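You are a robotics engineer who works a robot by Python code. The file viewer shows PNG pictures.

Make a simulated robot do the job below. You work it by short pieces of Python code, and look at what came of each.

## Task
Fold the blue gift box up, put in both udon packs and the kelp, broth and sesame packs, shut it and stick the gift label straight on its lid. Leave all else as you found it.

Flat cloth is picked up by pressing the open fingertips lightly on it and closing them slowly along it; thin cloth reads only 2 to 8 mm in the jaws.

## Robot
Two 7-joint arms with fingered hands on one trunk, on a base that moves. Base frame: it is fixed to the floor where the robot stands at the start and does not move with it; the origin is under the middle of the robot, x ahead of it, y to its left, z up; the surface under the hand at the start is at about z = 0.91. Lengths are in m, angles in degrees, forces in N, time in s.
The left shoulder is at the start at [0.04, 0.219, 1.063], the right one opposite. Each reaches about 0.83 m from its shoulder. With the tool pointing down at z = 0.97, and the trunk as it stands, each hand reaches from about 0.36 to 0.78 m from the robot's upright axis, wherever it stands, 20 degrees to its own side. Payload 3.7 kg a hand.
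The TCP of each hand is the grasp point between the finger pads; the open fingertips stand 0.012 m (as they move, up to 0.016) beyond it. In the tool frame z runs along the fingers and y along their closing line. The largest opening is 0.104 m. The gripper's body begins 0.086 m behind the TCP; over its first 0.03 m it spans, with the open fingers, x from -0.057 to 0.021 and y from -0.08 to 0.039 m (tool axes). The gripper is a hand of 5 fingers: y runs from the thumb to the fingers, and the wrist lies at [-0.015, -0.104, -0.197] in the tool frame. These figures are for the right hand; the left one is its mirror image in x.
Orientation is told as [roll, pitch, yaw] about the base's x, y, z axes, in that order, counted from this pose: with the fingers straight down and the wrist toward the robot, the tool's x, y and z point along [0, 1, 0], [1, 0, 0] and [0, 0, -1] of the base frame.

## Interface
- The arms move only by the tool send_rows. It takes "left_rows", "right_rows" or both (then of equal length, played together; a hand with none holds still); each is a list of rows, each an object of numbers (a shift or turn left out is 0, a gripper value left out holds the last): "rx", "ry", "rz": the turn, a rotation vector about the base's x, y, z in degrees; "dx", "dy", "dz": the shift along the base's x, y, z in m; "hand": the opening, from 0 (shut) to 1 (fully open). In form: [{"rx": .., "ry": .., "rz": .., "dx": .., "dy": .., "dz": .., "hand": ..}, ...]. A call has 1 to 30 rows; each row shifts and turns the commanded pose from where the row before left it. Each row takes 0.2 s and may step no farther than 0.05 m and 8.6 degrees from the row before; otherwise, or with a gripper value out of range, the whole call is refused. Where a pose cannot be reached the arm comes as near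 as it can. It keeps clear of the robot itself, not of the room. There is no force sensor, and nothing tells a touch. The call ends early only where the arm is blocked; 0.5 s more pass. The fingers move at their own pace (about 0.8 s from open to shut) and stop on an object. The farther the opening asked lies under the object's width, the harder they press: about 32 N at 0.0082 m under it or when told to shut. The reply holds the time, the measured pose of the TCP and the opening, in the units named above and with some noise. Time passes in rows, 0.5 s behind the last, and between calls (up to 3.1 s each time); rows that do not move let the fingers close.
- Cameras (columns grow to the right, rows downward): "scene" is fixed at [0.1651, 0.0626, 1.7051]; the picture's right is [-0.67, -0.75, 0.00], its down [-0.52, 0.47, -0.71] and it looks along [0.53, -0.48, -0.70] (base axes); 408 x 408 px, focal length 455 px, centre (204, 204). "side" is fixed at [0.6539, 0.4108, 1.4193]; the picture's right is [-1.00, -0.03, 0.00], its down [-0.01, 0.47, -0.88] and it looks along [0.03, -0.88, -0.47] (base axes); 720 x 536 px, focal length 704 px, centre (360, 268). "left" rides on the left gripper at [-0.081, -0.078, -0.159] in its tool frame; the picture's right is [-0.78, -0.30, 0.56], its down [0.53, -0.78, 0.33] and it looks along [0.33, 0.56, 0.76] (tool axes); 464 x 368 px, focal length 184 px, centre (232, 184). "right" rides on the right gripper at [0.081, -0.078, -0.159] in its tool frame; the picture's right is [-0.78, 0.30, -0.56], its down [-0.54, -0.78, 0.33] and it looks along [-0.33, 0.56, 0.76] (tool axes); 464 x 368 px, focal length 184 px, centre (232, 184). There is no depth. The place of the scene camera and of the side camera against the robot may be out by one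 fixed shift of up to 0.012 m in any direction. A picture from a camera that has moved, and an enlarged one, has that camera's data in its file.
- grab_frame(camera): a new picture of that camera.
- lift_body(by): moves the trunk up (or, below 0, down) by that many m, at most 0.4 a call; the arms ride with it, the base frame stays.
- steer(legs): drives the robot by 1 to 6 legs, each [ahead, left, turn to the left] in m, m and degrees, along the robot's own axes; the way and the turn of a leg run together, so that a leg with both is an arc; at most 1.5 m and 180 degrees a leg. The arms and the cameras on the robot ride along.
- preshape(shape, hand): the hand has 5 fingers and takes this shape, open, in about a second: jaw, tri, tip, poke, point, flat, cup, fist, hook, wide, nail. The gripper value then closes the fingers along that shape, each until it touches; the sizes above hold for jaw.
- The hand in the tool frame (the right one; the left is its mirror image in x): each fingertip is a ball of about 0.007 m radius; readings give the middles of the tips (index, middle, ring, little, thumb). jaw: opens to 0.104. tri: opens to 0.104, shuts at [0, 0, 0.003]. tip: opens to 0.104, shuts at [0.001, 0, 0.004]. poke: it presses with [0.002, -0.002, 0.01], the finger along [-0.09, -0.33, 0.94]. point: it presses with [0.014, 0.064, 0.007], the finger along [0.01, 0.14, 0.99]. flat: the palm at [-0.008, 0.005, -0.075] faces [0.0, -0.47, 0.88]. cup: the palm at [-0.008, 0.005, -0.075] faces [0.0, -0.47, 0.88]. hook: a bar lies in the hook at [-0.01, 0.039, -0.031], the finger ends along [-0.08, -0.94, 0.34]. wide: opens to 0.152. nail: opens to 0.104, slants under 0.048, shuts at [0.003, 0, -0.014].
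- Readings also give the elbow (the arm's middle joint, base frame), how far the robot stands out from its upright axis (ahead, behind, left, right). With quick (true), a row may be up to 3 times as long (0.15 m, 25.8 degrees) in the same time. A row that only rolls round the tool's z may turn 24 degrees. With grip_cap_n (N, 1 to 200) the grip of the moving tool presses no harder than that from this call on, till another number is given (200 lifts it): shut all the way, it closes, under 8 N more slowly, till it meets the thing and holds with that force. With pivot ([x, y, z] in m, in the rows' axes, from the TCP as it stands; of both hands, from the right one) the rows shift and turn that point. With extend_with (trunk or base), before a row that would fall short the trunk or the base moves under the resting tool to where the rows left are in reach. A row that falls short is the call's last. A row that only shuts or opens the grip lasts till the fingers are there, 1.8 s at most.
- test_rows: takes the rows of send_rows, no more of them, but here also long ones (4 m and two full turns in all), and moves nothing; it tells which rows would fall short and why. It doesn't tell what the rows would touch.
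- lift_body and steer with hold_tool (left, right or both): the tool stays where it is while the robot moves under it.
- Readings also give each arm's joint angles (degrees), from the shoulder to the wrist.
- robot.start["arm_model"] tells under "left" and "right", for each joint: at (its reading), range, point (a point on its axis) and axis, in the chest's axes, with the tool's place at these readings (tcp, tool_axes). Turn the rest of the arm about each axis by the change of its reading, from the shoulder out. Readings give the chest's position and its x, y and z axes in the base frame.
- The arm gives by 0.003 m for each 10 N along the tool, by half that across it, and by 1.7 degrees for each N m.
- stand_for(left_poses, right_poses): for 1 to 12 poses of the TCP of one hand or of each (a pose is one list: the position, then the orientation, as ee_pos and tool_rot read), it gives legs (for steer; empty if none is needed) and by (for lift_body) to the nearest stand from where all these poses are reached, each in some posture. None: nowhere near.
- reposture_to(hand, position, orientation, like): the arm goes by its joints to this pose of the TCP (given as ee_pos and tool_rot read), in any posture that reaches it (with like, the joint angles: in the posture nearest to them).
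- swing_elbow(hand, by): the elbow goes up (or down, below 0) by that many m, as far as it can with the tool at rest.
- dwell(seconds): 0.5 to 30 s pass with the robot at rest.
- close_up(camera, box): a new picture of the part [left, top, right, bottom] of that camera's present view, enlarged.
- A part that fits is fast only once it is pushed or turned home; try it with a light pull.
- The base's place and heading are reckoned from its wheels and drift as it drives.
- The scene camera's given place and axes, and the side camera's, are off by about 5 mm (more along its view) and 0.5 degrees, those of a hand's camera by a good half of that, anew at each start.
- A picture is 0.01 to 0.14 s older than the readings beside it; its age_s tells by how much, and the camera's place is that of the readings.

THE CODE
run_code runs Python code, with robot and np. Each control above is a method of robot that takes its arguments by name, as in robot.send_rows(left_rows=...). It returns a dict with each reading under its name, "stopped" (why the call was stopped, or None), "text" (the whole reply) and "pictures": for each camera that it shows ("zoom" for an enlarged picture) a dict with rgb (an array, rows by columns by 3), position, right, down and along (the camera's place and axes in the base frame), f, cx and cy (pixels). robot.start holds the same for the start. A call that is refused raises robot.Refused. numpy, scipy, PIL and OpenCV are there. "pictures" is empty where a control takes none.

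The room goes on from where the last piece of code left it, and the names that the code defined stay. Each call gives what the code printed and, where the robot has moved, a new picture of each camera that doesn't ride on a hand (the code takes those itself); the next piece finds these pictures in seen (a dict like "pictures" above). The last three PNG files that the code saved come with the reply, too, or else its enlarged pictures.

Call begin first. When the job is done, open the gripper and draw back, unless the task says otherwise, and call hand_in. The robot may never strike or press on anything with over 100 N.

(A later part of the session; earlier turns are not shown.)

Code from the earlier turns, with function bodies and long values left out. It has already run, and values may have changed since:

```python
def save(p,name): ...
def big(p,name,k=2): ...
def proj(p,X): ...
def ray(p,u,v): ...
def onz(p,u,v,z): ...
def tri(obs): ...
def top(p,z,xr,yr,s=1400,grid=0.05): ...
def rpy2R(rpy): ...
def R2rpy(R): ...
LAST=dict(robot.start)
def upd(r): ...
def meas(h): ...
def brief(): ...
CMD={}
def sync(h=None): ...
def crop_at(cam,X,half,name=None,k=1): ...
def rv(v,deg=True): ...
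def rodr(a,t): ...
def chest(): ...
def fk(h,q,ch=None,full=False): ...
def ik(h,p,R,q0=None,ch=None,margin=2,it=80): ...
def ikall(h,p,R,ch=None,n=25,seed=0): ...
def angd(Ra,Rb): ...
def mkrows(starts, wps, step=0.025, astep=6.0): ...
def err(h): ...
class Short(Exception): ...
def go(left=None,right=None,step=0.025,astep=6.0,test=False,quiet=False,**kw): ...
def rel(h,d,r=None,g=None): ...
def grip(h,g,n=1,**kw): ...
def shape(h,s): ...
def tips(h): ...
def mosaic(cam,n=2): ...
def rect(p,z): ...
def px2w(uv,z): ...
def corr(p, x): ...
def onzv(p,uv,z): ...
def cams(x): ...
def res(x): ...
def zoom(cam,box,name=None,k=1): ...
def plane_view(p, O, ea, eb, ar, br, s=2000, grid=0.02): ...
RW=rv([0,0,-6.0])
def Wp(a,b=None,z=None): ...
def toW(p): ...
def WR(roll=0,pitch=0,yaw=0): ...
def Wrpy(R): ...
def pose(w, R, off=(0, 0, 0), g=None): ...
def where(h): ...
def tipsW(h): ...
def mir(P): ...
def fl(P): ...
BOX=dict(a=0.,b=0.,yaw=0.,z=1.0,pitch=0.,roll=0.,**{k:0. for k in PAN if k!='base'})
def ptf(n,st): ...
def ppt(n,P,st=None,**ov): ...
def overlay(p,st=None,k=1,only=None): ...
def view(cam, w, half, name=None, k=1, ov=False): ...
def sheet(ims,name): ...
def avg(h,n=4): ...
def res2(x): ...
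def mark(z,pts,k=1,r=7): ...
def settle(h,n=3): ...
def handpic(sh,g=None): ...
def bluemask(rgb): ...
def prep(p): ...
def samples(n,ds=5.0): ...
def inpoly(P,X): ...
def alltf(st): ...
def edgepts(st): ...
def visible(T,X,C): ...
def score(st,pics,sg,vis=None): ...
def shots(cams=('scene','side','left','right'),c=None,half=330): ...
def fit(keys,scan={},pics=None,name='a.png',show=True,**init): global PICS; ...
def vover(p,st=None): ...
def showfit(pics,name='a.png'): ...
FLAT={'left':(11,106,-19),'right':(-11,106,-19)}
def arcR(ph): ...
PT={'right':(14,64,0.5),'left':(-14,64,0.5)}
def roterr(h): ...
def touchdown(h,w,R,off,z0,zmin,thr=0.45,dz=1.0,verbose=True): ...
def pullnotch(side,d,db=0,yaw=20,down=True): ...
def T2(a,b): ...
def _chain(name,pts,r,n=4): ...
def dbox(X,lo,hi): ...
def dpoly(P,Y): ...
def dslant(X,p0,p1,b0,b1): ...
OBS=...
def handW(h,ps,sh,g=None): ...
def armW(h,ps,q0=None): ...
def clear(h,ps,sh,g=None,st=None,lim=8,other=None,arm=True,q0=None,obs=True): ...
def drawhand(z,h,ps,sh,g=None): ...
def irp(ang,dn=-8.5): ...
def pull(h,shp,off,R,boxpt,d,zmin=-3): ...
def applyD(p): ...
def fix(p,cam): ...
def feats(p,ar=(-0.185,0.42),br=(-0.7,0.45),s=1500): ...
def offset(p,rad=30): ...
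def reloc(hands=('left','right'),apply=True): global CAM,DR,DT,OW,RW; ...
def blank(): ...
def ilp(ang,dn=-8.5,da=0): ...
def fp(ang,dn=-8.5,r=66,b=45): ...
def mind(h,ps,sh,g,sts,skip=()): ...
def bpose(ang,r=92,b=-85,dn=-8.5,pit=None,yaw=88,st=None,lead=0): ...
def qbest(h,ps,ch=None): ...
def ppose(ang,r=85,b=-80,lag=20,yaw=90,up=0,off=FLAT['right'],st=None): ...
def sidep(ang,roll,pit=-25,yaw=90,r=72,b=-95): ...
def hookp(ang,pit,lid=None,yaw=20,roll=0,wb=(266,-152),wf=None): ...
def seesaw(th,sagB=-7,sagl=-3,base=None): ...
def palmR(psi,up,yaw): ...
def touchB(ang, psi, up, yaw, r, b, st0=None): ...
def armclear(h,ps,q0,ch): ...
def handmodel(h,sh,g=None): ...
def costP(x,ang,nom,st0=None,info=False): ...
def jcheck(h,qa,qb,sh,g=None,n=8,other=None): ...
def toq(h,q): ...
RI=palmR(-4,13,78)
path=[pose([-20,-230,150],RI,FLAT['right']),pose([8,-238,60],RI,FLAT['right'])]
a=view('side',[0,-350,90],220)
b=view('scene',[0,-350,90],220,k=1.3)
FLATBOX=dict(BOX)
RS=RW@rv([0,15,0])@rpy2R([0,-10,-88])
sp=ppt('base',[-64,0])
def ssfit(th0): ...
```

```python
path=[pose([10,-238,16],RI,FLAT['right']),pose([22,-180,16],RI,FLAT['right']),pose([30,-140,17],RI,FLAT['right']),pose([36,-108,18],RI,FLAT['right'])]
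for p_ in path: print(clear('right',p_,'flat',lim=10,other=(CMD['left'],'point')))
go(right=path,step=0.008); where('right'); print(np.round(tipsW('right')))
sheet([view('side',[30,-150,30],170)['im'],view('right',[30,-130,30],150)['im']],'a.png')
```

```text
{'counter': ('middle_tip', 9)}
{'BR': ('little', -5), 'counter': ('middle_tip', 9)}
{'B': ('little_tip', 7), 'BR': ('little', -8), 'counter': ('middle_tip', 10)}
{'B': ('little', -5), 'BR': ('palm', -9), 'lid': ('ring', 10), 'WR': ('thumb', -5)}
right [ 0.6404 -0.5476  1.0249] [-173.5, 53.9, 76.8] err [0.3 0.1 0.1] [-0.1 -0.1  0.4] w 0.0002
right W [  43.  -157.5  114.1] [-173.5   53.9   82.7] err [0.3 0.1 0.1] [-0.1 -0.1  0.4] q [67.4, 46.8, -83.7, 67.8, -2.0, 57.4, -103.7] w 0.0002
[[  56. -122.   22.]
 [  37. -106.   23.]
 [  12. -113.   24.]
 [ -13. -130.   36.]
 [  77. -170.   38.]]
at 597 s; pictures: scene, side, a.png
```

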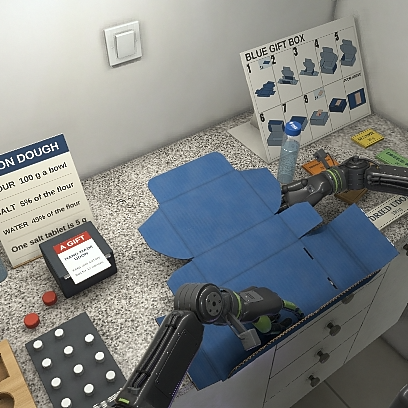

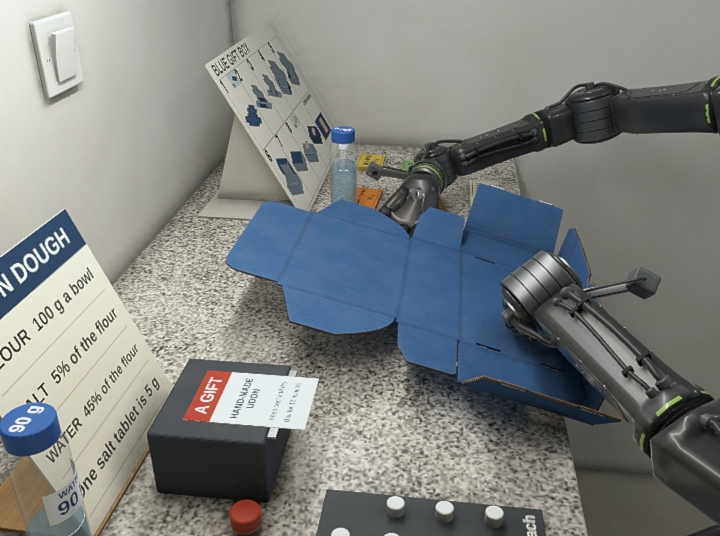

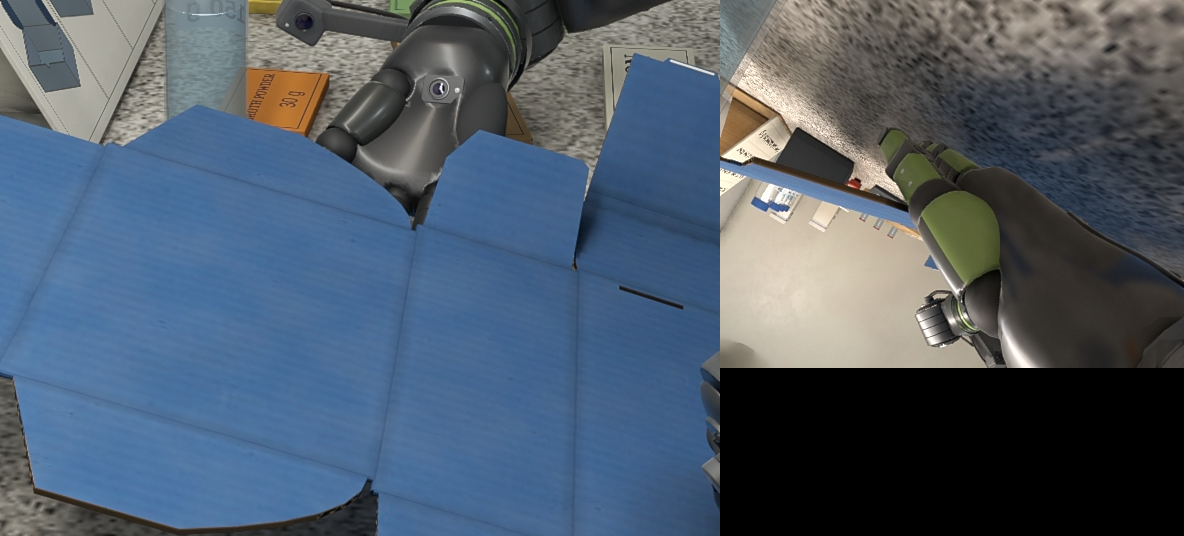

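```python
go(left=[pose([sp[0],sp[1],4],RS,PT['left']),pose([sp[0]+3,sp[1],14],RS,PT['left'])],step=0.002,quiet=True)
go(left=[pose([sp[0]+20,sp[1],60],RS,PT['left']),pose([sp[0]+50,sp[1]+60,170],WR(0,0,-75),PT['left'])])
fit(['a','b','yaw','z','pitch','roll','B','lid','BR'],scan={'pitch':(-16,0)},show=False,pics=shots(('scene','side'))); showfit(PICS)
RH=WR(0,15,-75); hw=ppt('base',[12,-25],FLATBOX)
st0={k:FLATBOX[k] for k in('a','b','yaw','z','pitch','roll','lid')}; st0['BR']=0
for ang in (30,60,90,105,115): print(ang,clear('left',pose([hw[0],hw[1],8],RH,FLAT['left']),'flat',None,dict(st0,B=ang,lid=3),lim=8))
```

```text
left [ 0.4654 -0.2775  1.0821] [0.3, 0.5, -80.9] err [-0.4 -1.2  0.8] [ 0.5 -0.2  0. ] w 0.0961
BOX {'a': -143.0, 'b': -27.2, 'yaw': 0.3, 'z': 17.5, 'pitch': -3.8, 'roll': -5.1, 'F': 94.1, 'B': -1.2, 'BR': 1.1, 'lid': -1.9, 'SL': 23, 'IL': 21, 'SR': 24.1, 'IR': 30.7}
30 {'base': ('middle_tip', -1), 'counter': ('middle_tip', 1)}
60 {'base': ('middle_tip', -1), 'counter': ('middle_tip', 1)}
90 {'base': ('middle_tip', -1), 'counter': ('middle_tip', 1)}
105 {'base': ('middle_tip', -1), 'lid': ('wrist', -9), 'WL': ('wrist', -7), 'T': ('wrist', -13), 'counter': ('middle_tip', 1)}
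115 {'base': ('middle_tip', -1), 'B': ('little', -1), 'lid': ('wrist', -33), 'WL': ('wrist', -34), 'T': ('wrist_tip', -26), 'counter': ('middle_tip', 1)}
at 601 s; pictures: scene, side, a.png
```

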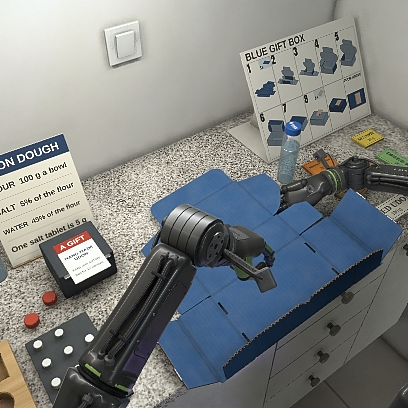

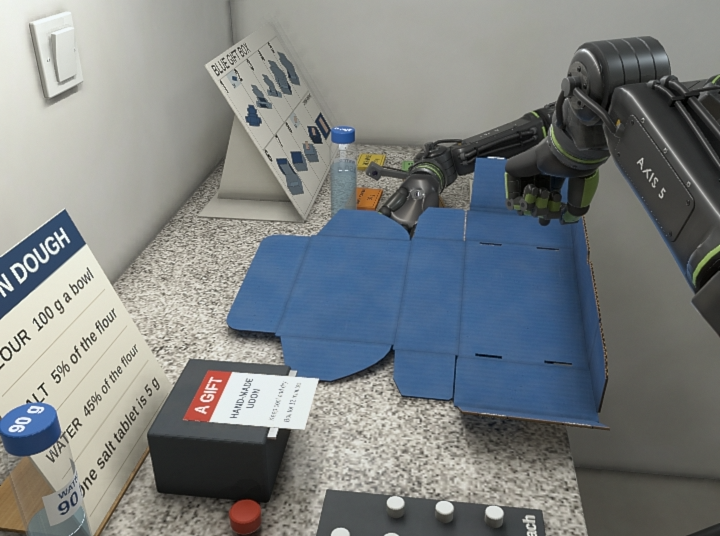

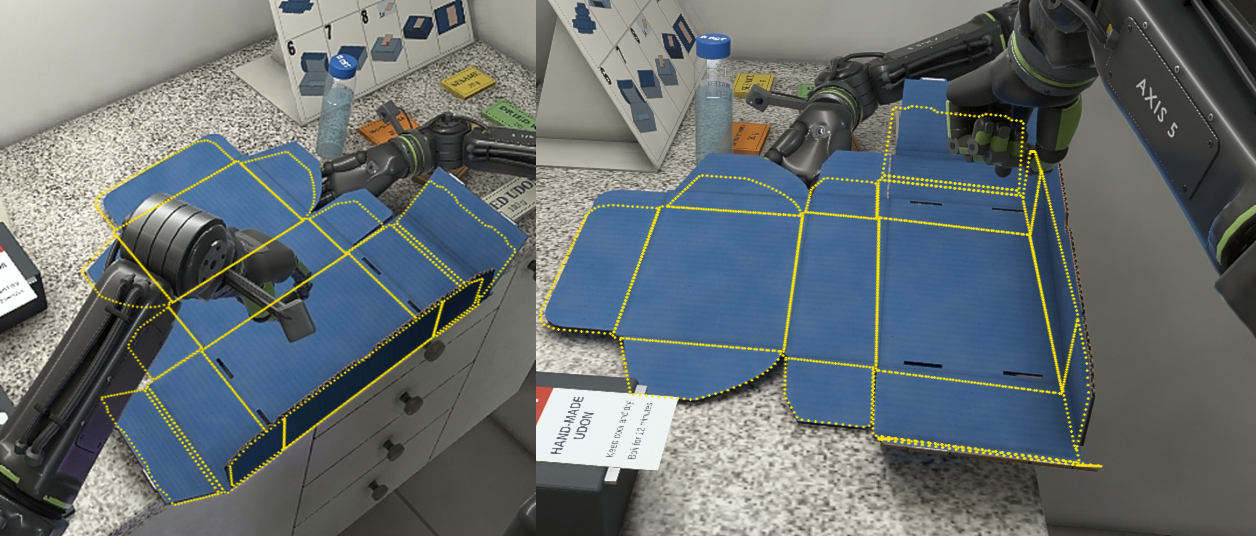

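```python
BOX.update(FLATBOX); BOX.update(a=-143,b=-28,yaw=0)
PATH=np.array([(22,3,11,79,108,-80),(32,15,10,79,104,-78),(45,29,9,82,102,-72),(60,42,9,85,104,-65),(80,53,13,88,100,-55),(100,63,20,91,100,-45),(120,67,26,91,95,-35),(136,69,30,90,92,-30)],float)
def bp(ang,st0=None): return touchB(ang,*[np.interp(ang,PATH[:,0],PATH[:,i]) for i in range(1,6)],st0=st0)[0]
for a in (30,35,40,50,60,70,80,90): print(a,np.round(toW(bp(a)[0]+bp(a)[1]@np.array(FLAT['right'])/1e3)),clear('right',bp(a),'flat',None,dict(B=a),lim=3),round((OBS['bottle'](handW('right',bp(a),'flat')[1])-handW('right',bp(a),'flat')[2]).min()))
shape('left','flat'); upd(robot.dwell(seconds=1.5)); settle('left')
go(right=bp(32),step=0.005,astep=3)
hw=ppt('base',[12,-25])
go(left=[pose([hw[0],hw[1],120],RH,FLAT['left']),pose([hw[0],hw[1],55],RH,FLAT['left'])])
go(left=pose([hw[0],hw[1],12],RH,FLAT['left']),step=0.005)
fit(['a','b','yaw','z','pitch','roll','B','lid','BR'],scan={'B':(10,45),'b':(-45,-10),'BR':(-10,30)},B=30,z=4,show=False,pics=shots(('scene','side','left'))); showfit(PICS[:2])
```

```text
30 [  44. -106.   19.] {'B': ('little', 0), 'BR': ('little', -9), 'WR': ('thumb', -2)} 26
35 [  40. -105.   28.] {'B': ('little', 0), 'BR': ('little', -9), 'WR': ('thumb', -3)} 25
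40 [  37. -102.   37.] {'B': ('little', 0), 'BR': ('little', -9), 'WR': ('thumb', -5)} 23
50 [ 28. -98.  55.] {'B': ('little', 0), 'BR': ('little', -8), 'WR': ('thumb', -5)} 22
60 [ 17. -93.  73.] {'B': ('little', 0), 'BR': ('little', -3), 'WR': ('thumb', -4)} 28
70 [  4. -88.  84.] {'B': ('little', 0), 'BR': ('little', 0), 'lid': ('little', 2), 'WR': ('thumb', 0)} 45
80 [-12. -83.  93.] {'B': ('little', 0), 'BR': ('little', 1), 'lid': ('little', 0), 'WR': ('little', -2)} 70
90 [-29. -78. 101.] {'B': ('little_tip', 0), 'lid': ('little_tip', 0), 'WR': ('palm', -3)} 93
right [ 0.6204 -0.5445  1.0284] [157.0, 49.1, 58.1] err [ 1.2 -1.8  0.8] [-0.1 -0.   0.2] w 0.0002
left [ 0.4495 -0.3202  0.9728] [-0.3, 15.0, -80.9] err [-1.   1.2 -2.1] [-0.   0.3  0.1] w 0.0
left [ 0.4524 -0.3212  0.9306] [-0.2, 13.9, -80.8] err [ 1.9  0.2 -1.3] [-1.1  0.   0.2] w 0.0
BOX {'a': -153.8, 'b': -16.1, 'yaw': 2.2, 'z': 8.5, 'pitch': -5.7, 'roll': -0.1, 'F': 94.1, 'B': 11.4, 'BR': 22.8, 'lid': -1.0, 'SL': 23, 'IL': 21, 'SR': 24.1, 'IR': 30.7}
at 612 s; pictures: scene, side, a.png
```

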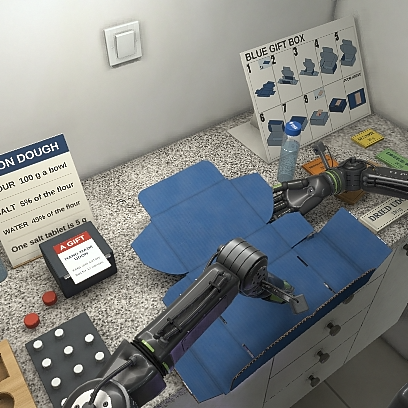

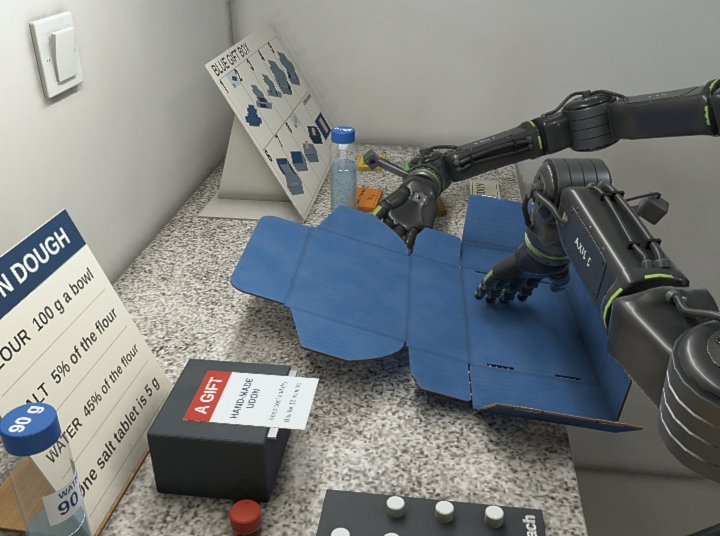

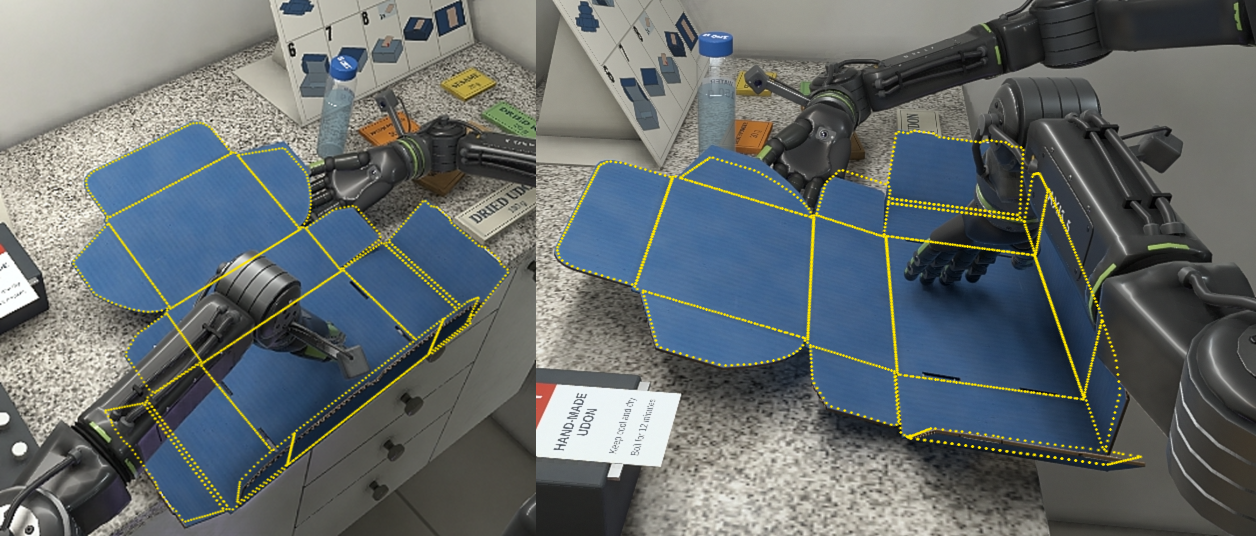

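```python
go(left=pose([hw[0],hw[1],1],RH,FLAT['left']),step=0.003); print(np.round(tipsW('left')[:3]))
fit(['a','b','yaw','z','pitch','roll','B','lid','BR','WR'],scan={'WR':(-10,40),'BR':(-10,40),'B':(8,40)},z=3,pitch=-2,show=False,pics=shots(('scene','side','left','right')))
fit(['a','b','yaw','z','pitch','roll','B','lid','BR','WR'],pics=PICS); print(np.round(tipsW('right')))
```

```text
left [ 0.4523 -0.3213  0.9208] [0.1, 13.3, -80.5] err [ 1.8  0.1 -0.1] [-1.7 -0.4  0.4] w 0.0
[[-153.  -50.   11.]
 [-127.  -60.   12.]
 [-110.  -42.   12.]]
BOX {'a': -153.3, 'b': -17.2, 'yaw': 2.5, 'z': 3.5, 'pitch': -4.4, 'roll': 0.1, 'F': 94.1, 'B': 12.4, 'BR': 25.2, 'lid': 1.6, 'WR': 31.7, 'SL': 23, 'IL': 21, 'SR': 24.1, 'IR': 30.7}
BOX {'a': -153.2, 'b': -18.0, 'yaw': 2.7, 'z': 3.6, 'pitch': -4.5, 'roll': -0.0, 'F': 94.1, 'B': 12.3, 'BR': 25.2, 'lid': 1.7, 'WR': 31.6, 'SL': 23, 'IL': 21, 'SR': 24.1, 'IR': 30.7}
[[  61. -120.   32.]
 [  42. -106.   25.]
 [  19. -114.   20.]
 [  -7. -134.   23.]
 [  73. -164.   53.]]
at 613 s; pictures: scene, side, a.png
```

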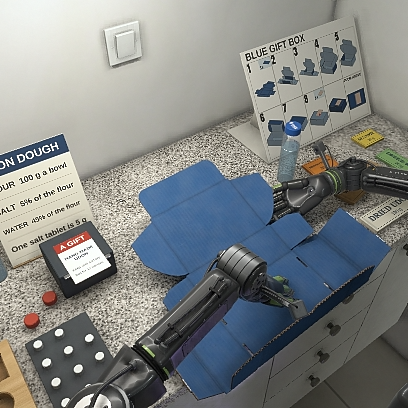

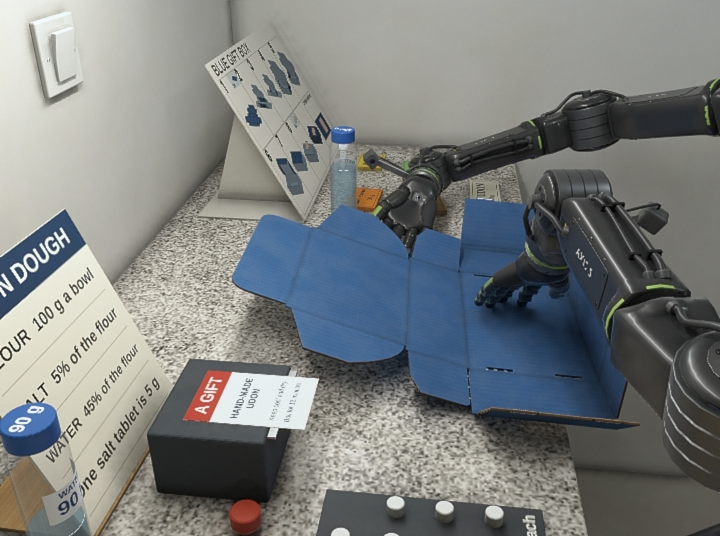

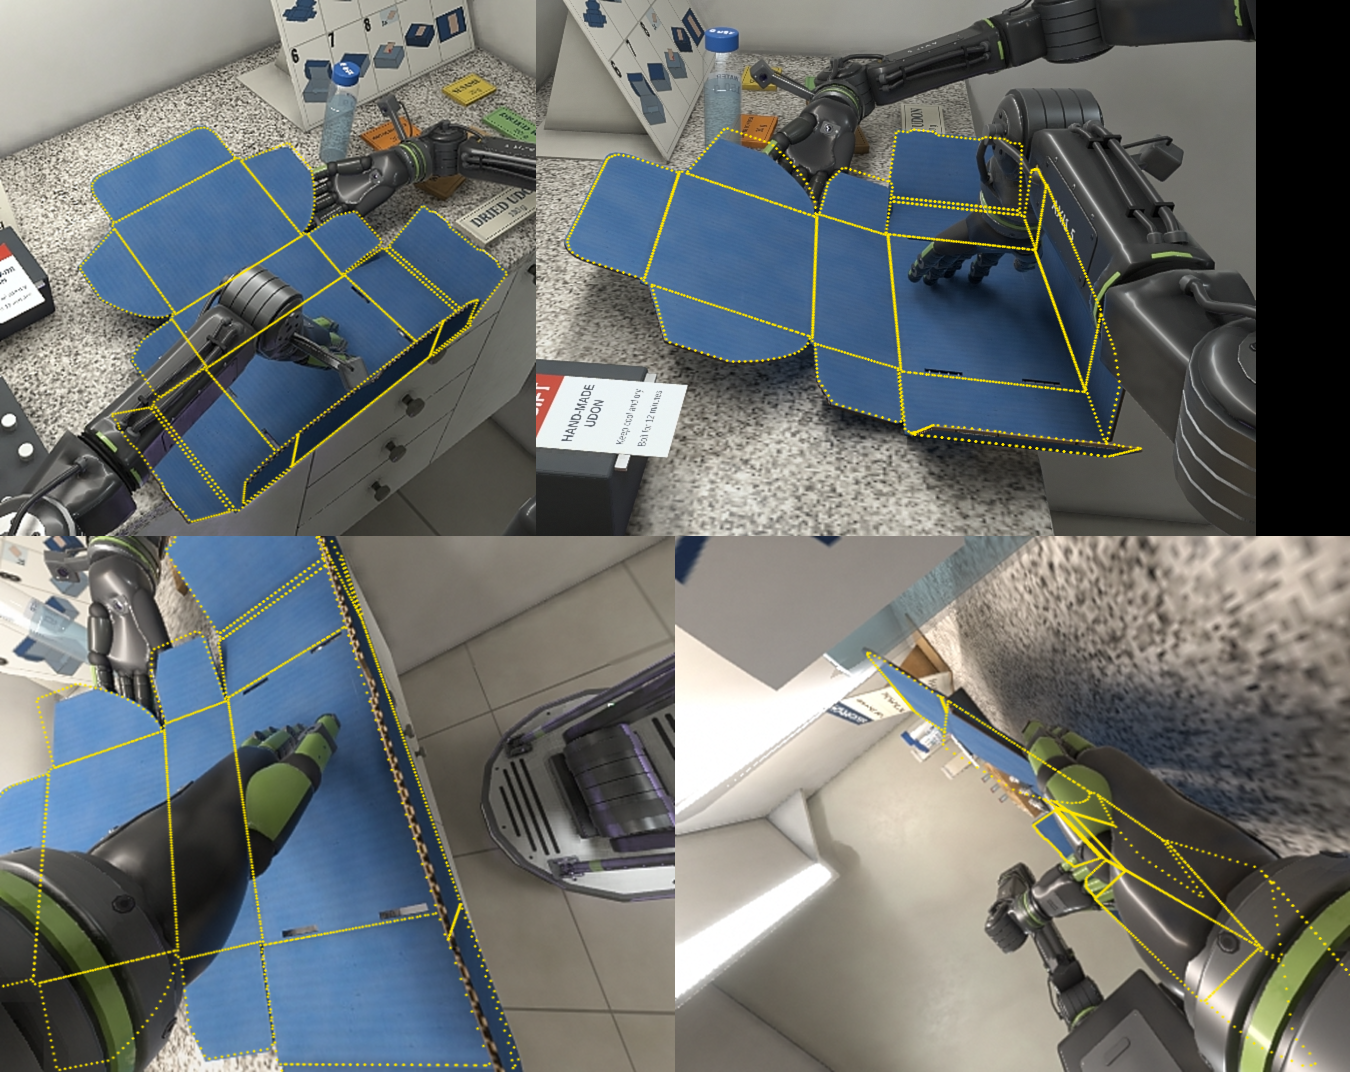

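```python
go(left=pose([hw[0]+3,hw[1],-7],RH,FLAT['left']),step=0.003); print(np.round(tipsW('left')[:3]))
fit(['a','b','yaw','z','pitch','B','lid','BR','WR'],scan={'WR':(0,24)},WR=15,show=False,pics=shots(('scene','side','left')))
st0=dict(z=1.5,pitch=-1.5,roll=0,BR=0,WR=0,lid=2)
for ang,x in((22,(2,11,80,118,-72)),(30,(10,9,80,118,-70)),(40,(20,5,82,118,-66)),(50,(30,2,84,118,-62)),(60,(40,2,86,118,-58)),(75,(52,6,89,116,-50)),(90,(60,12,92,112,-42)),(100,(63,18,93,108,-38))):
    ps,inf=costP(np.array(x,float),ang,np.array(x,float),st0,info=True); print(ang,np.round(toW(ps[0]+ps[1]@np.array(FLAT['right'])/1e3)),inf)
blank()
```

```text
left [ 0.4553 -0.3236  0.917 ] [0.2, 12.0, -81.0] err [ 1.9 -1.9  4.1] [-2.9 -0.7 -0.1] w 0.0
[[-150.  -53.   11.]
 [-127.  -61.    9.]
 [-108.  -43.    9.]]
BOX {'a': -152.6, 'b': -18.7, 'yaw': 2.8, 'z': 1.5, 'pitch': -3.7, 'F': 94.1, 'B': 13.9, 'BR': 24.5, 'lid': 4.7, 'WR': 17.5, 'SL': 23, 'IL': 21, 'SR': 24.1, 'IR': 30.7}
22 [ 53. -81.   9.] {'c': 830, 'con': ('B', 'little', 76, -121), 'ear': -6, 'wing': 0, 'IR': 51, 'counter': 2, 'packs': 5, 'bottle': -2, 'card': 73}
30 [ 51. -79.  27.] {'c': 788, 'con': ('B', 'little', 77, -120), 'ear': -4, 'wing': 0, 'IR': 49, 'counter': 19, 'packs': 9, 'bottle': -2, 'card': 85}
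40 [ 42. -75.  50.] {'c': 761, 'con': ('B', 'little', 78, -119), 'ear': -3, 'wing': -1, 'IR': 45, 'counter': 26, 'packs': 9, 'bottle': -2, 'card': 98}
50 [ 30. -72.  71.] {'c': 518, 'con': ('B', 'little', 79, -118), 'ear': -2, 'wing': 0, 'IR': 39, 'counter': 27, 'packs': 10, 'bottle': 5, 'card': 117}
60 [ 15. -68.  89.] {'c': 205, 'con': ('B', 'little', 81, -116), 'ear': 1, 'wing': -2, 'IR': 37, 'counter': 41, 'packs': 24, 'bottle': 17, 'card': 143}
75 [-11. -62. 107.] {'c': 14, 'con': ('lid', 'little', 86, -107), 'ear': 7, 'wing': -4, 'IR': 47, 'counter': 73, 'packs': 57, 'bottle': 56, 'card': 185}
90 [-40. -55. 116.] {'c': 9, 'con': ('lid', 'little_tip', 85, -83), 'ear': 14, 'wing': -5, 'IR': 65, 'counter': 82, 'packs': 92, 'bottle': 88, 'card': 217}
100 [-59. -52. 117.] {'c': 0, 'con': ('lid', 'little_tip', 89, -83), 'ear': 21, 'wing': 0, 'IR': 82, 'counter': 86, 'packs': 121, 'bottle': 108, 'card': 240}
at 614 s; pictures: scene, side, z.png
```

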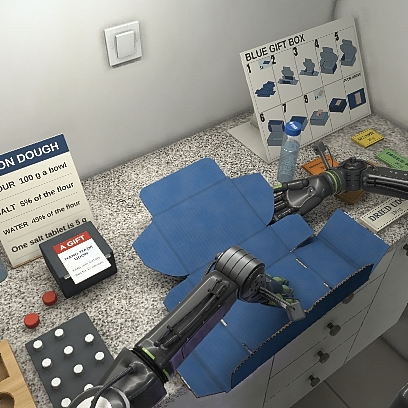

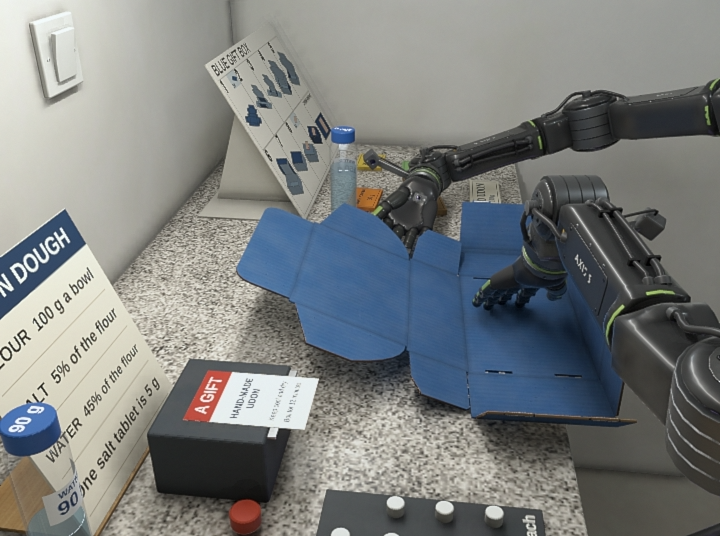

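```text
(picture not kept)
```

```python
PATH=[]
for ang,psi,up in((20,2,11),(30,10,9),(40,20,6),(50,30,4),(60,40,4),(75,52,7),(90,60,12),(100,63,18)):
    best=None
    for yaw in np.arange(70,94,2.):
        for r in(104,110,116):
            for b in np.interp(ang,[20,60,100],[-80,-70,-42])+np.array([-8,0,8]):
                x=np.array([psi,up,yaw,r,b]); ps,inf=costP(x,ang,x,st0,info=True)
                if inf['bottle']<25: continue
                c=max(0,-inf['ear'])*1.0+max(0,-inf['wing'])*0.7+max(0,-108-inf['con'][3])*0.5+abs(yaw-np.interp(ang,[20,100],[76,92]))*0.15+abs(r-112)*0.05
                if best is None or c<best[0]: best=(c,x,inf,ps)
    PATH.append(np.r_[ang,best[1]]); print(ang,best[1],np.round(toW(best[3][0]+best[3][1]@np.array(FLAT['right'])/1e3)),best[2])
PATH=np.array(PATH); blank()
```

```text
20 [  2.  11.  76. 110. -88.] [ 45. -97.   5.] {'c': 241, 'con': ('B', 'little', 65, -117), 'ear': -8, 'wing': 8, 'IR': 33, 'counter': -2, 'packs': 1, 'bottle': 27, 'card': 97}
30 [ 10.    9.   76.  110.  -85.5] [ 44. -95.  24.] {'c': 114, 'con': ('B', 'little', 66, -116), 'ear': -8, 'wing': 8, 'IR': 30, 'counter': 17, 'packs': 7, 'bottle': 27, 'card': 108}
40 [ 20.   6.  78. 110. -83.] [ 37. -92.  45.] {'c': 112, 'con': ('B', 'little', 68, -117), 'ear': -9, 'wing': 7, 'IR': 26, 'counter': 25, 'packs': 8, 'bottle': 28, 'card': 120}
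50 [ 30.    4.   80.  116.  -80.5] [ 31. -90.  69.] {'c': 78, 'con': ('B', 'little', 75, -117), 'ear': -5, 'wing': 1, 'IR': 28, 'counter': 35, 'packs': 18, 'bottle': 30, 'card': 135}
60 [ 40.   4.  86. 116. -78.] [ 14. -89.  88.] {'c': 83, 'con': ('B', 'little', 78, -115), 'ear': 0, 'wing': -1, 'IR': 35, 'counter': 49, 'packs': 32, 'bottle': 26, 'card': 146}
75 [ 52.    7.   92.  110.  -59.5] [-14. -71. 102.] {'c': 14, 'con': ('lid', 'little', 79, -108), 'ear': 2, 'wing': -1, 'IR': 43, 'counter': 69, 'packs': 56, 'bottle': 49, 'card': 177}
90 [ 60.  12.  92. 110. -57.] [-39. -70. 114.] {'c': 0, 'con': ('lid', 'little_tip', 83, -98), 'ear': 8, 'wing': 0, 'IR': 58, 'counter': 80, 'packs': 90, 'bottle': 90, 'card': 215}
100 [ 63.  18.  92. 110. -50.] [-58. -64. 119.] {'c': 0, 'con': ('lid', 'little_tip', 91, -95), 'ear': 18, 'wing': 1, 'IR': 79, 'counter': 88, 'packs': 122, 'bottle': 114, 'card': 244}
at 614 s; pictures: z.png
```

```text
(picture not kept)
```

```python
def bp(ang): return touchB(ang,*[np.interp(ang,PATH[:,0],PATH[:,i]) for i in range(1,6)],st0=st0)[0]
go(right=[bp(a) for a in(30,35,40,45,50,55)],step=0.005,astep=3); print(err('left'),np.round(tipsW('left')[:3]))
fit(['a','b','yaw','z','pitch','B','lid','BR','WR'],scan={'B':(25,65),'lid':(0,20),'WR':(0,30),'BR':(0,40)},B=50,show=False,pics=shots(('scene','side','left'))); showfit([PICS[0],PICS[1],PICS[2]])
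```

```text
right [ 0.5772 -0.5305  1.07  ] [134.2, 36.0, 48.8] err [ 1.4 -0.9  0.7] [-0.3 -0.5 -0.1] w 0.0002
(array([ 2.1, -4.5,  6. ]), array([-3.6, -1. ,  0.1])) [[-150.  -55.   12.]
 [-125.  -58.    8.]
 [-106.  -44.   13.]]
BOX {'a': -152.0, 'b': -16.2, 'yaw': 4.6, 'z': 0.0, 'pitch': -2.8, 'F': 94.1, 'B': 55.4, 'BR': 1.1, 'lid': 1.5, 'WR': 3.4, 'SL': 23, 'IL': 21, 'SR': 24.1, 'IR': 30.7}
at 619 s; pictures: scene, side, a.png
```

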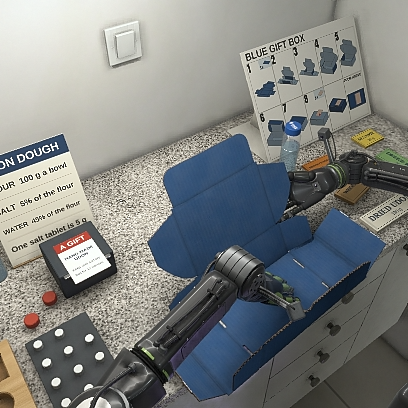

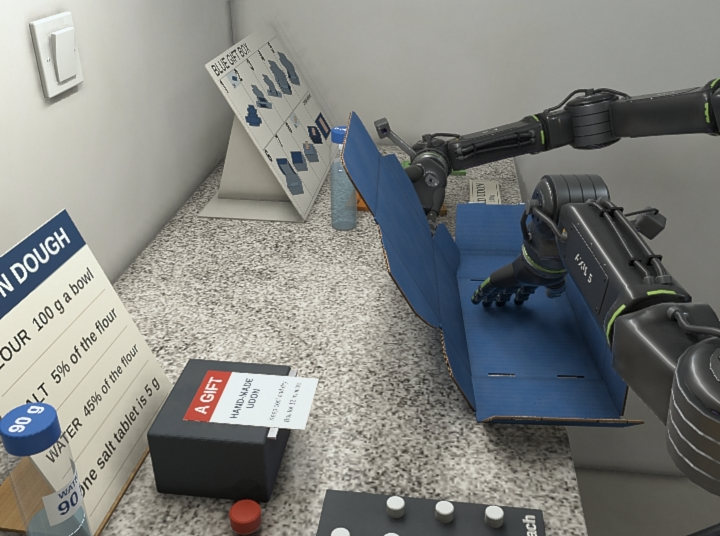

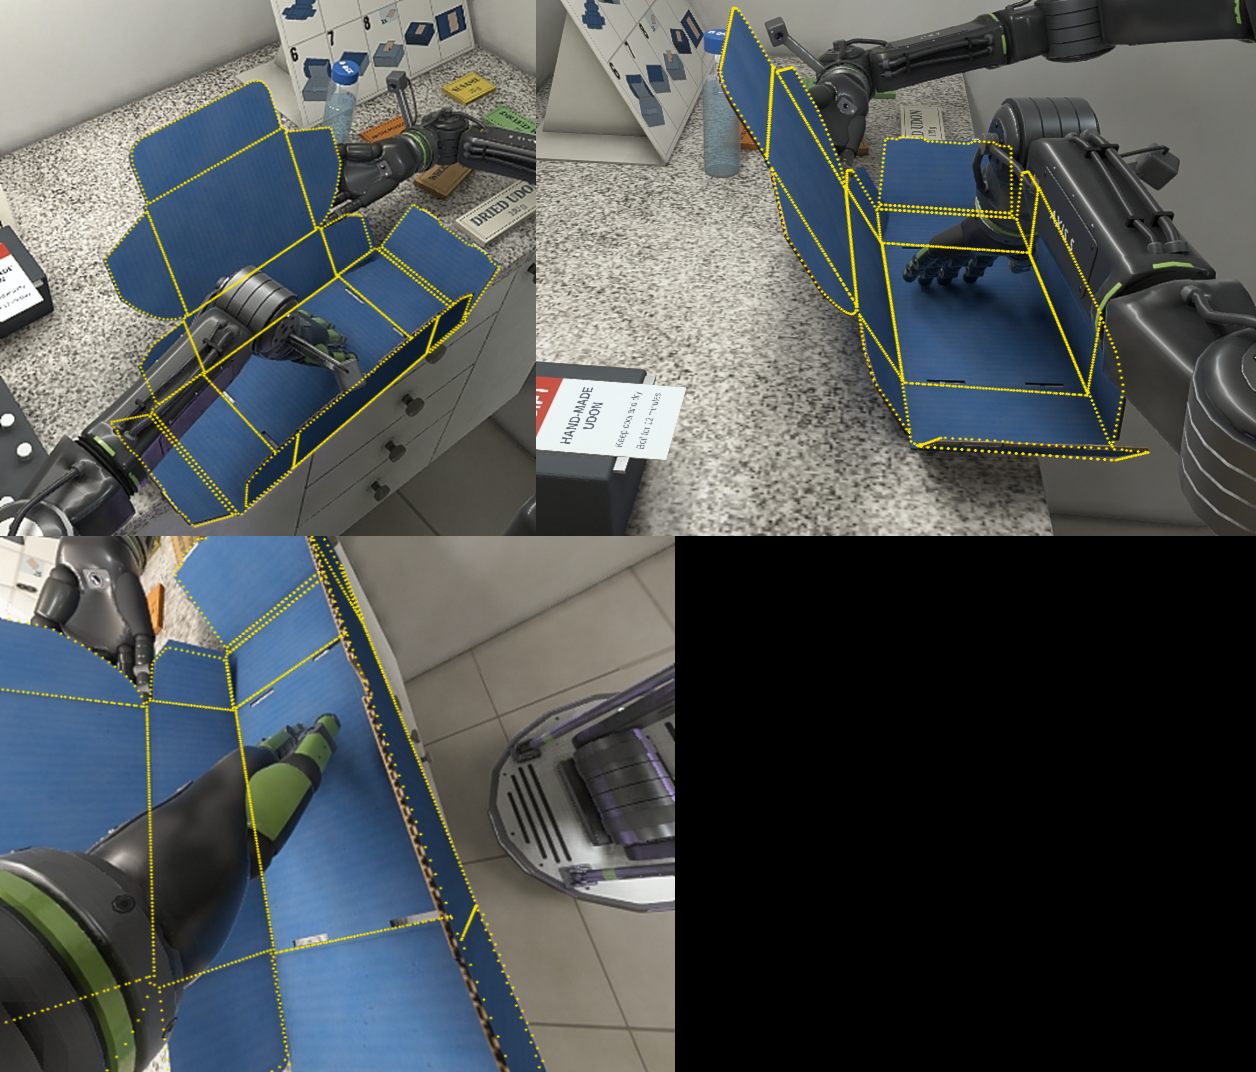

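```python
st0=dict(z=1.,pitch=-2,roll=0,BR=0,WR=0,lid=2)
for ang in (80,85,90,95,100): print(ang,clear('left',meas('left'),'flat',None,dict(st0,B=ang,lid=4),lim=25),clear('right',bp(ang),'flat',None,dict(st0,B=ang),lim=2))
blank()
```

```text
80 {'base': ('middle_tip', -4), 'B': ('little_tip', 9), 'counter': ('middle_tip', -1)} {'B': ('little_tip', 1), 'lid': ('little', 0), 'WR': ('little', -2)}
85 {'base': ('middle_tip', -4), 'B': ('little_tip', 7), 'lid': ('wrist', 19), 'WL': ('wrist', 16), 'T': ('wrist', 21), 'counter': ('middle_tip', -1)} {'B': ('little_tip', 1), 'lid': ('little', 0), 'WR': ('little', -2)}
90 {'base': ('middle_tip', -4), 'B': ('little_tip', 4), 'lid': ('wrist', 1), 'WL': ('wrist', -2), 'T': ('wrist', 4), 'counter': ('middle_tip', -1)} {'B': ('little_tip', 2), 'lid': ('little', 0), 'WR': ('little', -1)}
95 {'base': ('middle_tip', -4), 'B': ('little_tip', 2), 'lid': ('wrist', -14), 'WL': ('wrist', -19), 'T': ('wrist', -11), 'counter': ('middle_tip', -1)} {'lid': ('little_tip', 0), 'WR': ('palm', -2)}
100 {'base': ('middle_tip', -4), 'B': ('little_tip', 0), 'lid': ('wrist', -22), 'WL': ('wrist', -29), 'T': ('wrist', -17), 'counter': ('middle_tip', -1)} {'lid': ('little_tip', 0), 'WR': ('palm', -1)}
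at 619 s; pictures: z.png
```

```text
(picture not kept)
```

```python
def holdsearch(pts,ang,lid,yaws,pits,rolls,st0,nt=4,sh='flat',off=None,zt=7):
    out=[]; off=off or FLAT['left']
    for w in pts:
        for yaw in yaws:
            for pit in pits:
                for roll in rolls:
                    R=RW@rv([0,0,yaw])@rv([0,pit+41,0])@rv([roll,0,0])@rpy2R([0,-41,0]) if sh=='flat' else WR(roll,pit,yaw)
                    ps=pose([w[0],w[1],zt],R,off); N,X,r=handW('left',ps,sh); i=(X[:,2]-r).argmin(); dz=-(X[i,2]-r[i])
                    if '_tip' not in N[i] and dz>1: continue
                    ps=pose([w[0],w[1],zt+dz],R,off)
                    out.append((mind('left',ps,sh,None,[dict(st0,B=ang,lid=lid)],skip=('base','L','R')),np.round(w[:2]).tolist(),yaw,pit,roll,str(N[i])))
    out.sort(key=lambda x:-x[0][0]); return out
w0=tipsW('left')[1]
for ang in (108,116):
    for o in holdsearch([w0],ang,4,range(-90,-39,10),range(-15,16,10),(-15,0,15),st0)[:3]: print(ang,o)
S2=dict(a=-100,b=-20,yaw=0,z=1,pitch=0,roll=0,BR=0,WR=0,F=92)
for b in(-20,15,50):
    o=holdsearch([ppt('base',[a,b],**S2) for a in(-25,-10,5)],133,5,range(-95,-59,10),range(-25,-4,10),(-45,-30,-15,0,15,30,45),S2)
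    for x_ in o[:3]: print(b,x_)
blank()
```

```text
108 ((9.255527119878842, 'WL', 'wrist'), [-125.0, -58.0], -70, -15, -15, 'ring_tip')
108 ((7.143466764618452, 'T', 'wrist'), [-125.0, -58.0], -40, 15, -15, 'middle_tip')
108 ((5.875124646488157, 'F', 'palm_tip'), [-125.0, -58.0], -60, -5, 0, 'middle_tip')
116 ((-2.04877751645434, 'F', 'thumb'), [-125.0, -58.0], -40, 5, -15, 'middle_tip')
116 ((-3.3444988885766733, 'T', 'wrist'), [-125.0, -58.0], -50, 5, -15, 'middle_tip')
116 ((-5.899559384562288, 'WL', 'wrist'), [-125.0, -58.0], -70, -15, -15, 'ring_tip')
-20 ((-6.724995867855576, 'IL', 'wrist'), [-95.0, -40.0], -75, -25, 15, 'thumb_tip')
-20 ((-9.239901111279615, 'FL', 'wrist'), [-110.0, -40.0], -75, -15, 15, 'index_tip')
-20 ((-9.718639121801388, 'F', 'palm'), [-125.0, -40.0], -65, -5, 30, 'index_tip')
15 ((0.6411111213341094, 'FL', 'palm_tip'), [-95.0, -5.0], -75, -15, 0, 'middle_tip')
15 ((0.22471337613812636, 'F', 'thumb_tip'), [-110.0, -5.0], -85, -15, 0, 'middle_tip')
15 ((-0.82789871203755, 'F', 'thumb_tip'), [-110.0, -5.0], -85, -15, -15, 'ring_tip')
50 ((3.9196440027652137, 'FL', 'thumb'), [-95.0, 30.0], -75, -15, -45, 'little_tip')
50 ((2.3977970389598973, 'WL', 'palm'), [-110.0, 30.0], -85, -15, -45, 'little_tip')
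50 ((0.9185652542362668, 'WL', 'palm'), [-95.0, 30.0], -85, -15, -30, 'little_tip')
at 619 s; pictures: z.png
```

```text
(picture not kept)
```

```python
go(right=[bp(a) for a in(60,65,70,75,80,85,88)],step=0.005,astep=3); print(err('left'),np.round(tipsW('left')[:3]))
fit(['a','b','yaw','z','pitch','B','lid','WR'],scan={'B':(70,100)},B=88,show=False,pics=shots(('scene','side','left'))); showfit([PICS[0],PICS[1]],'a.png')
go(right=[bp(a) for a in(80,70,60,50,42)],step=0.006,astep=3)
fit(['a','b','yaw','z','pitch','B','lid','WR','BR'],scan={'B':(35,70),'lid':(-4,12)},B=50,show=False,pics=shots(('scene','side','left'))); showfit([PICS[0],PICS[1]],'b.png')
```

```text
right [ 0.5045 -0.4982  1.0902] [106.5, 28.6, 46.1] err [-0.1 -0.1  0.8] [-0.1 -0.2  0. ] w 0.0002
(array([ 2. , -4.6,  6.1]), array([-3.5, -1. ,  0.1])) [[-150.  -56.   12.]
 [-125.  -58.    8.]
 [-106.  -44.   13.]]
BOX {'a': -151.9, 'b': -16.3, 'yaw': 4.5, 'z': 0.3, 'pitch': -2.5, 'F': 94.1, 'B': 85.4, 'BR': 1.1, 'lid': 0.9, 'WR': 3.4, 'SL': 23, 'IL': 21, 'SR': 24.1, 'IR': 30.7}
right [ 0.6056 -0.5231  1.0499] [149.6, 42.6, 52.8] err [-0.9  1.2  0.8] [ 0.2 -0.  -0.2] w 0.0002
BOX {'a': -152.1, 'b': -16.3, 'yaw': 4.6, 'z': -0.1, 'pitch': -2.6, 'F': 94.1, 'B': 48.9, 'BR': 1.2, 'lid': 0.6, 'WR': 3.3, 'SL': 23, 'IL': 21, 'SR': 24.1, 'IR': 30.7}
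at 629 s; pictures: scene, side, a.png, b.png
```

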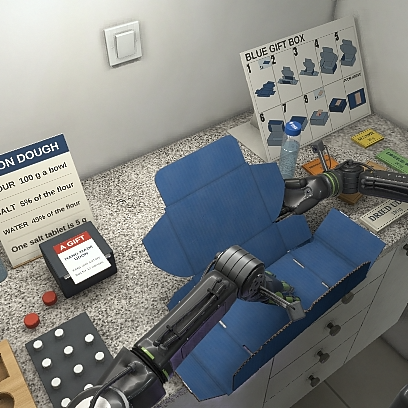

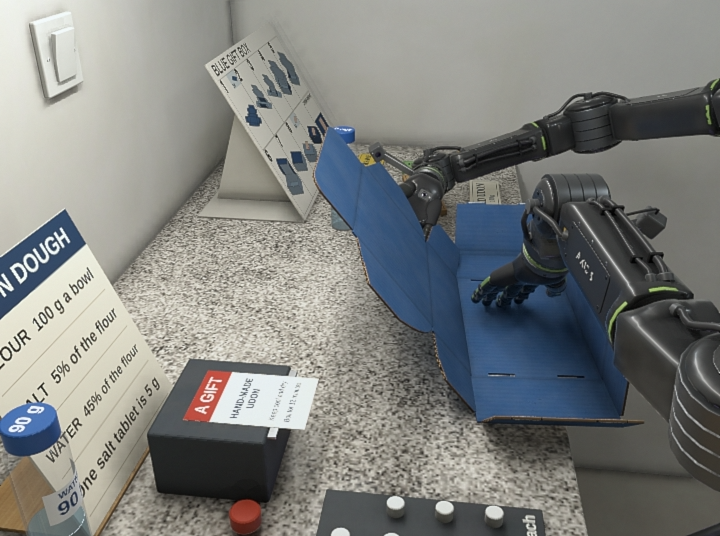

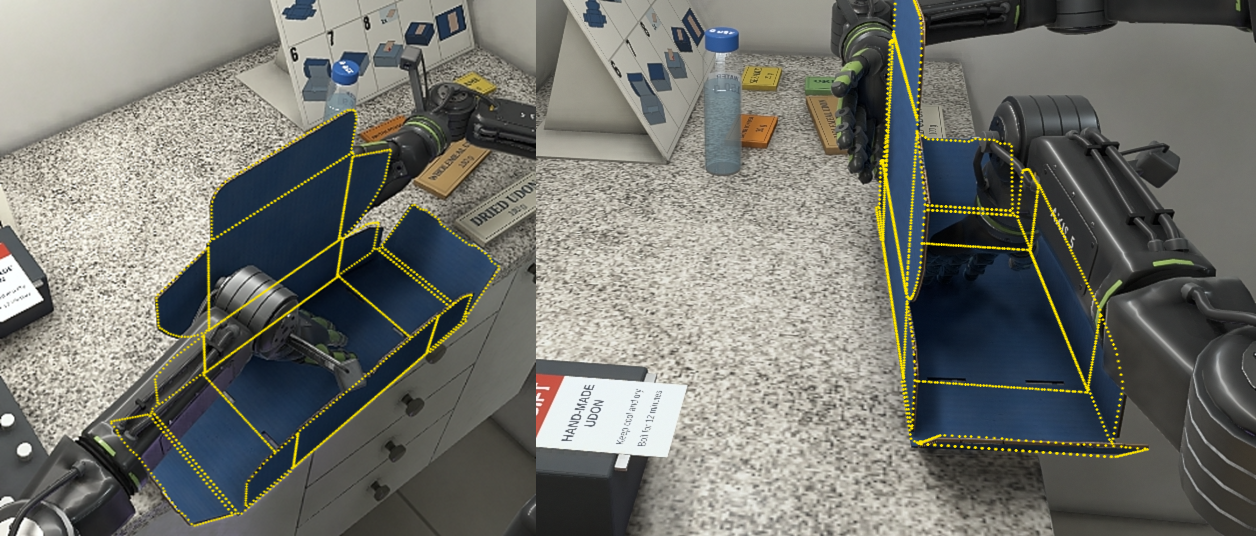

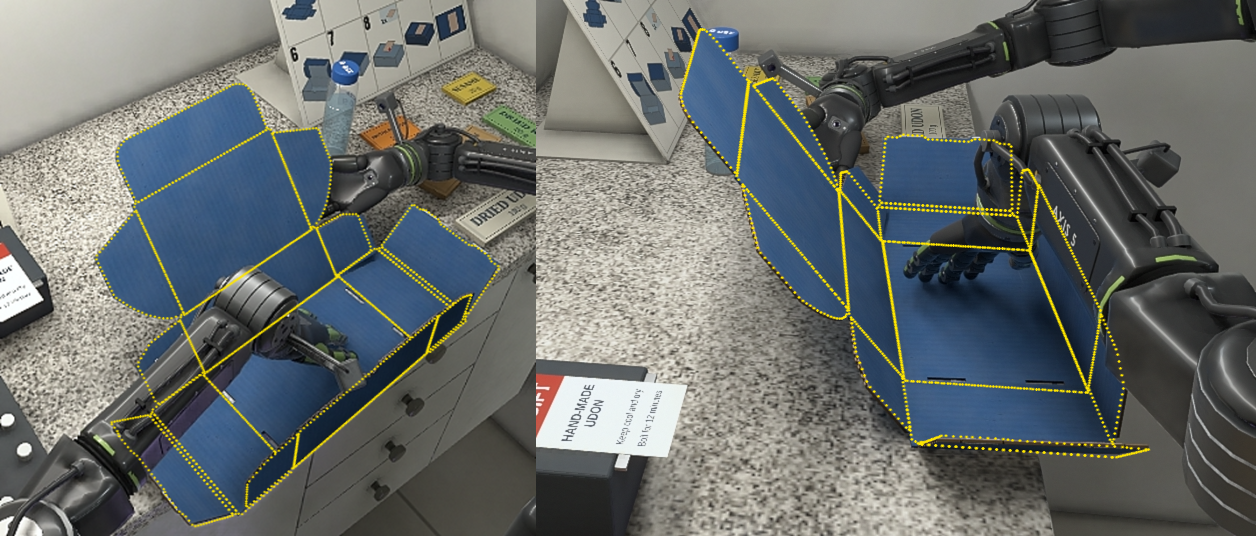

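```python
Rr=CMD['right'][1]; c=toW(CMD['right'][0]+Rr@np.array(FLAT['right'])/1e3); ax=RW.T@Rr@np.array([0,0.755,0.656]); print(np.round(c),ax)
path=[pose(c+[0,0,-6]-ax*60,Rr,FLAT['right']),pose(c+[-5,0,-2]-ax*135,Rr,FLAT['right'])]
for p_ in path: print(clear('right',p_,'flat'))
go(right=path,step=0.012)
go(left=pose([hw[0]+3,hw[1],14],RH,FLAT['left']),step=0.004); go(left=pose([hw[0]-10,hw[1]+60,40],RH,FLAT['left'])); settle('left')
fit(['a','b','yaw','F','B','lid','WR','BR','WL','BL','FL','FR','IL','L'],scan={'F':(84,98),'B':(44,58)},z=1,pitch=0,roll=0,show=False); showfit(PICS[:2])
S2=dict(a=-132,b=-16,yaw=0,BR=0,WR=0)
for b in(135,160,185):
    o=holdsearch([ppt('base',[a,b],**S2) for a in(-30,-20,-10,0,10)],135,2,range(-100,-49,10),range(-10,31,10),(-30,-15,0,15),S2)
    for x_ in o[:3]: print(b,x_)
```

```text
[ 40. -84.  50.] [ 0.20023636  0.97503751 -0.09781743]
{'BR': ('little', -7)}
{}
right [ 0.5604 -0.6533  1.0583] [149.5, 42.5, 52.9] err [-0.6 -1.4 -2. ] [ 0.2 -0.1 -0. ] w 0.0002
left [ 0.4546 -0.3208  0.9321] [-0.2, 14.5, -80.8] err [ 1.2  0.9 -1.8] [-0.5  0.1  0.2] w 0.0
left [ 0.4494 -0.2599  0.9577] [-0.3, 14.8, -80.9] err [ 2.7  0.7 -2.2] [-0.2  0.3  0.1] w 0.0
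BOX {'a': -153.1, 'b': -14.9, 'yaw': 4.5, 'F': 93.6, 'B': 48.3, 'FL': -0.9, 'FR': -1.4, 'BL': 1.2, 'BR': 3.1, 'lid': 1.8, 'WL': 1.9, 'WR': 4.0, 'L': 1.8, 'SL': 23, 'IL': 20.4, 'SR': 24.1, 'IR': 30.7}
135 ((3.7533294609837444, 'FL', 'thumb_tip'), [-142.0, 119.0], -90, 10, -30, 'ring_tip')
135 ((3.735090592469671, 'FL', 'thumb'), [-162.0, 119.0], -80, 10, -15, 'middle_tip')
135 ((2.9294978449346694, 'FL', 'thumb'), [-122.0, 119.0], -60, 10, -15, 'middle_tip')
160 ((8.665618872187014, 'FL', 'thumb_tip'), [-162.0, 144.0], -90, 10, 0, 'middle_tip')
160 ((7.986953225782454, 'IL', 'thumb'), [-162.0, 144.0], -80, 10, 15, 'middle_tip')
160 ((6.908969657527937, 'FL', 'thumb_tip'), [-162.0, 144.0], -80, 10, 0, 'middle_tip')
185 ((4.956863322855353, 'SL', 'middle_tip'), [-122.0, 169.0], -60, 30, 15, 'middle_tip')
185 ((4.956863322855314, 'SL', 'middle_tip'), [-162.0, 169.0], -60, 30, 15, 'middle_tip')
185 ((4.956863322855314, 'SL', 'middle_tip'), [-132.0, 169.0], -60, 30, 15, 'middle_tip')
at 636 s; pictures: scene, side, a.png
```

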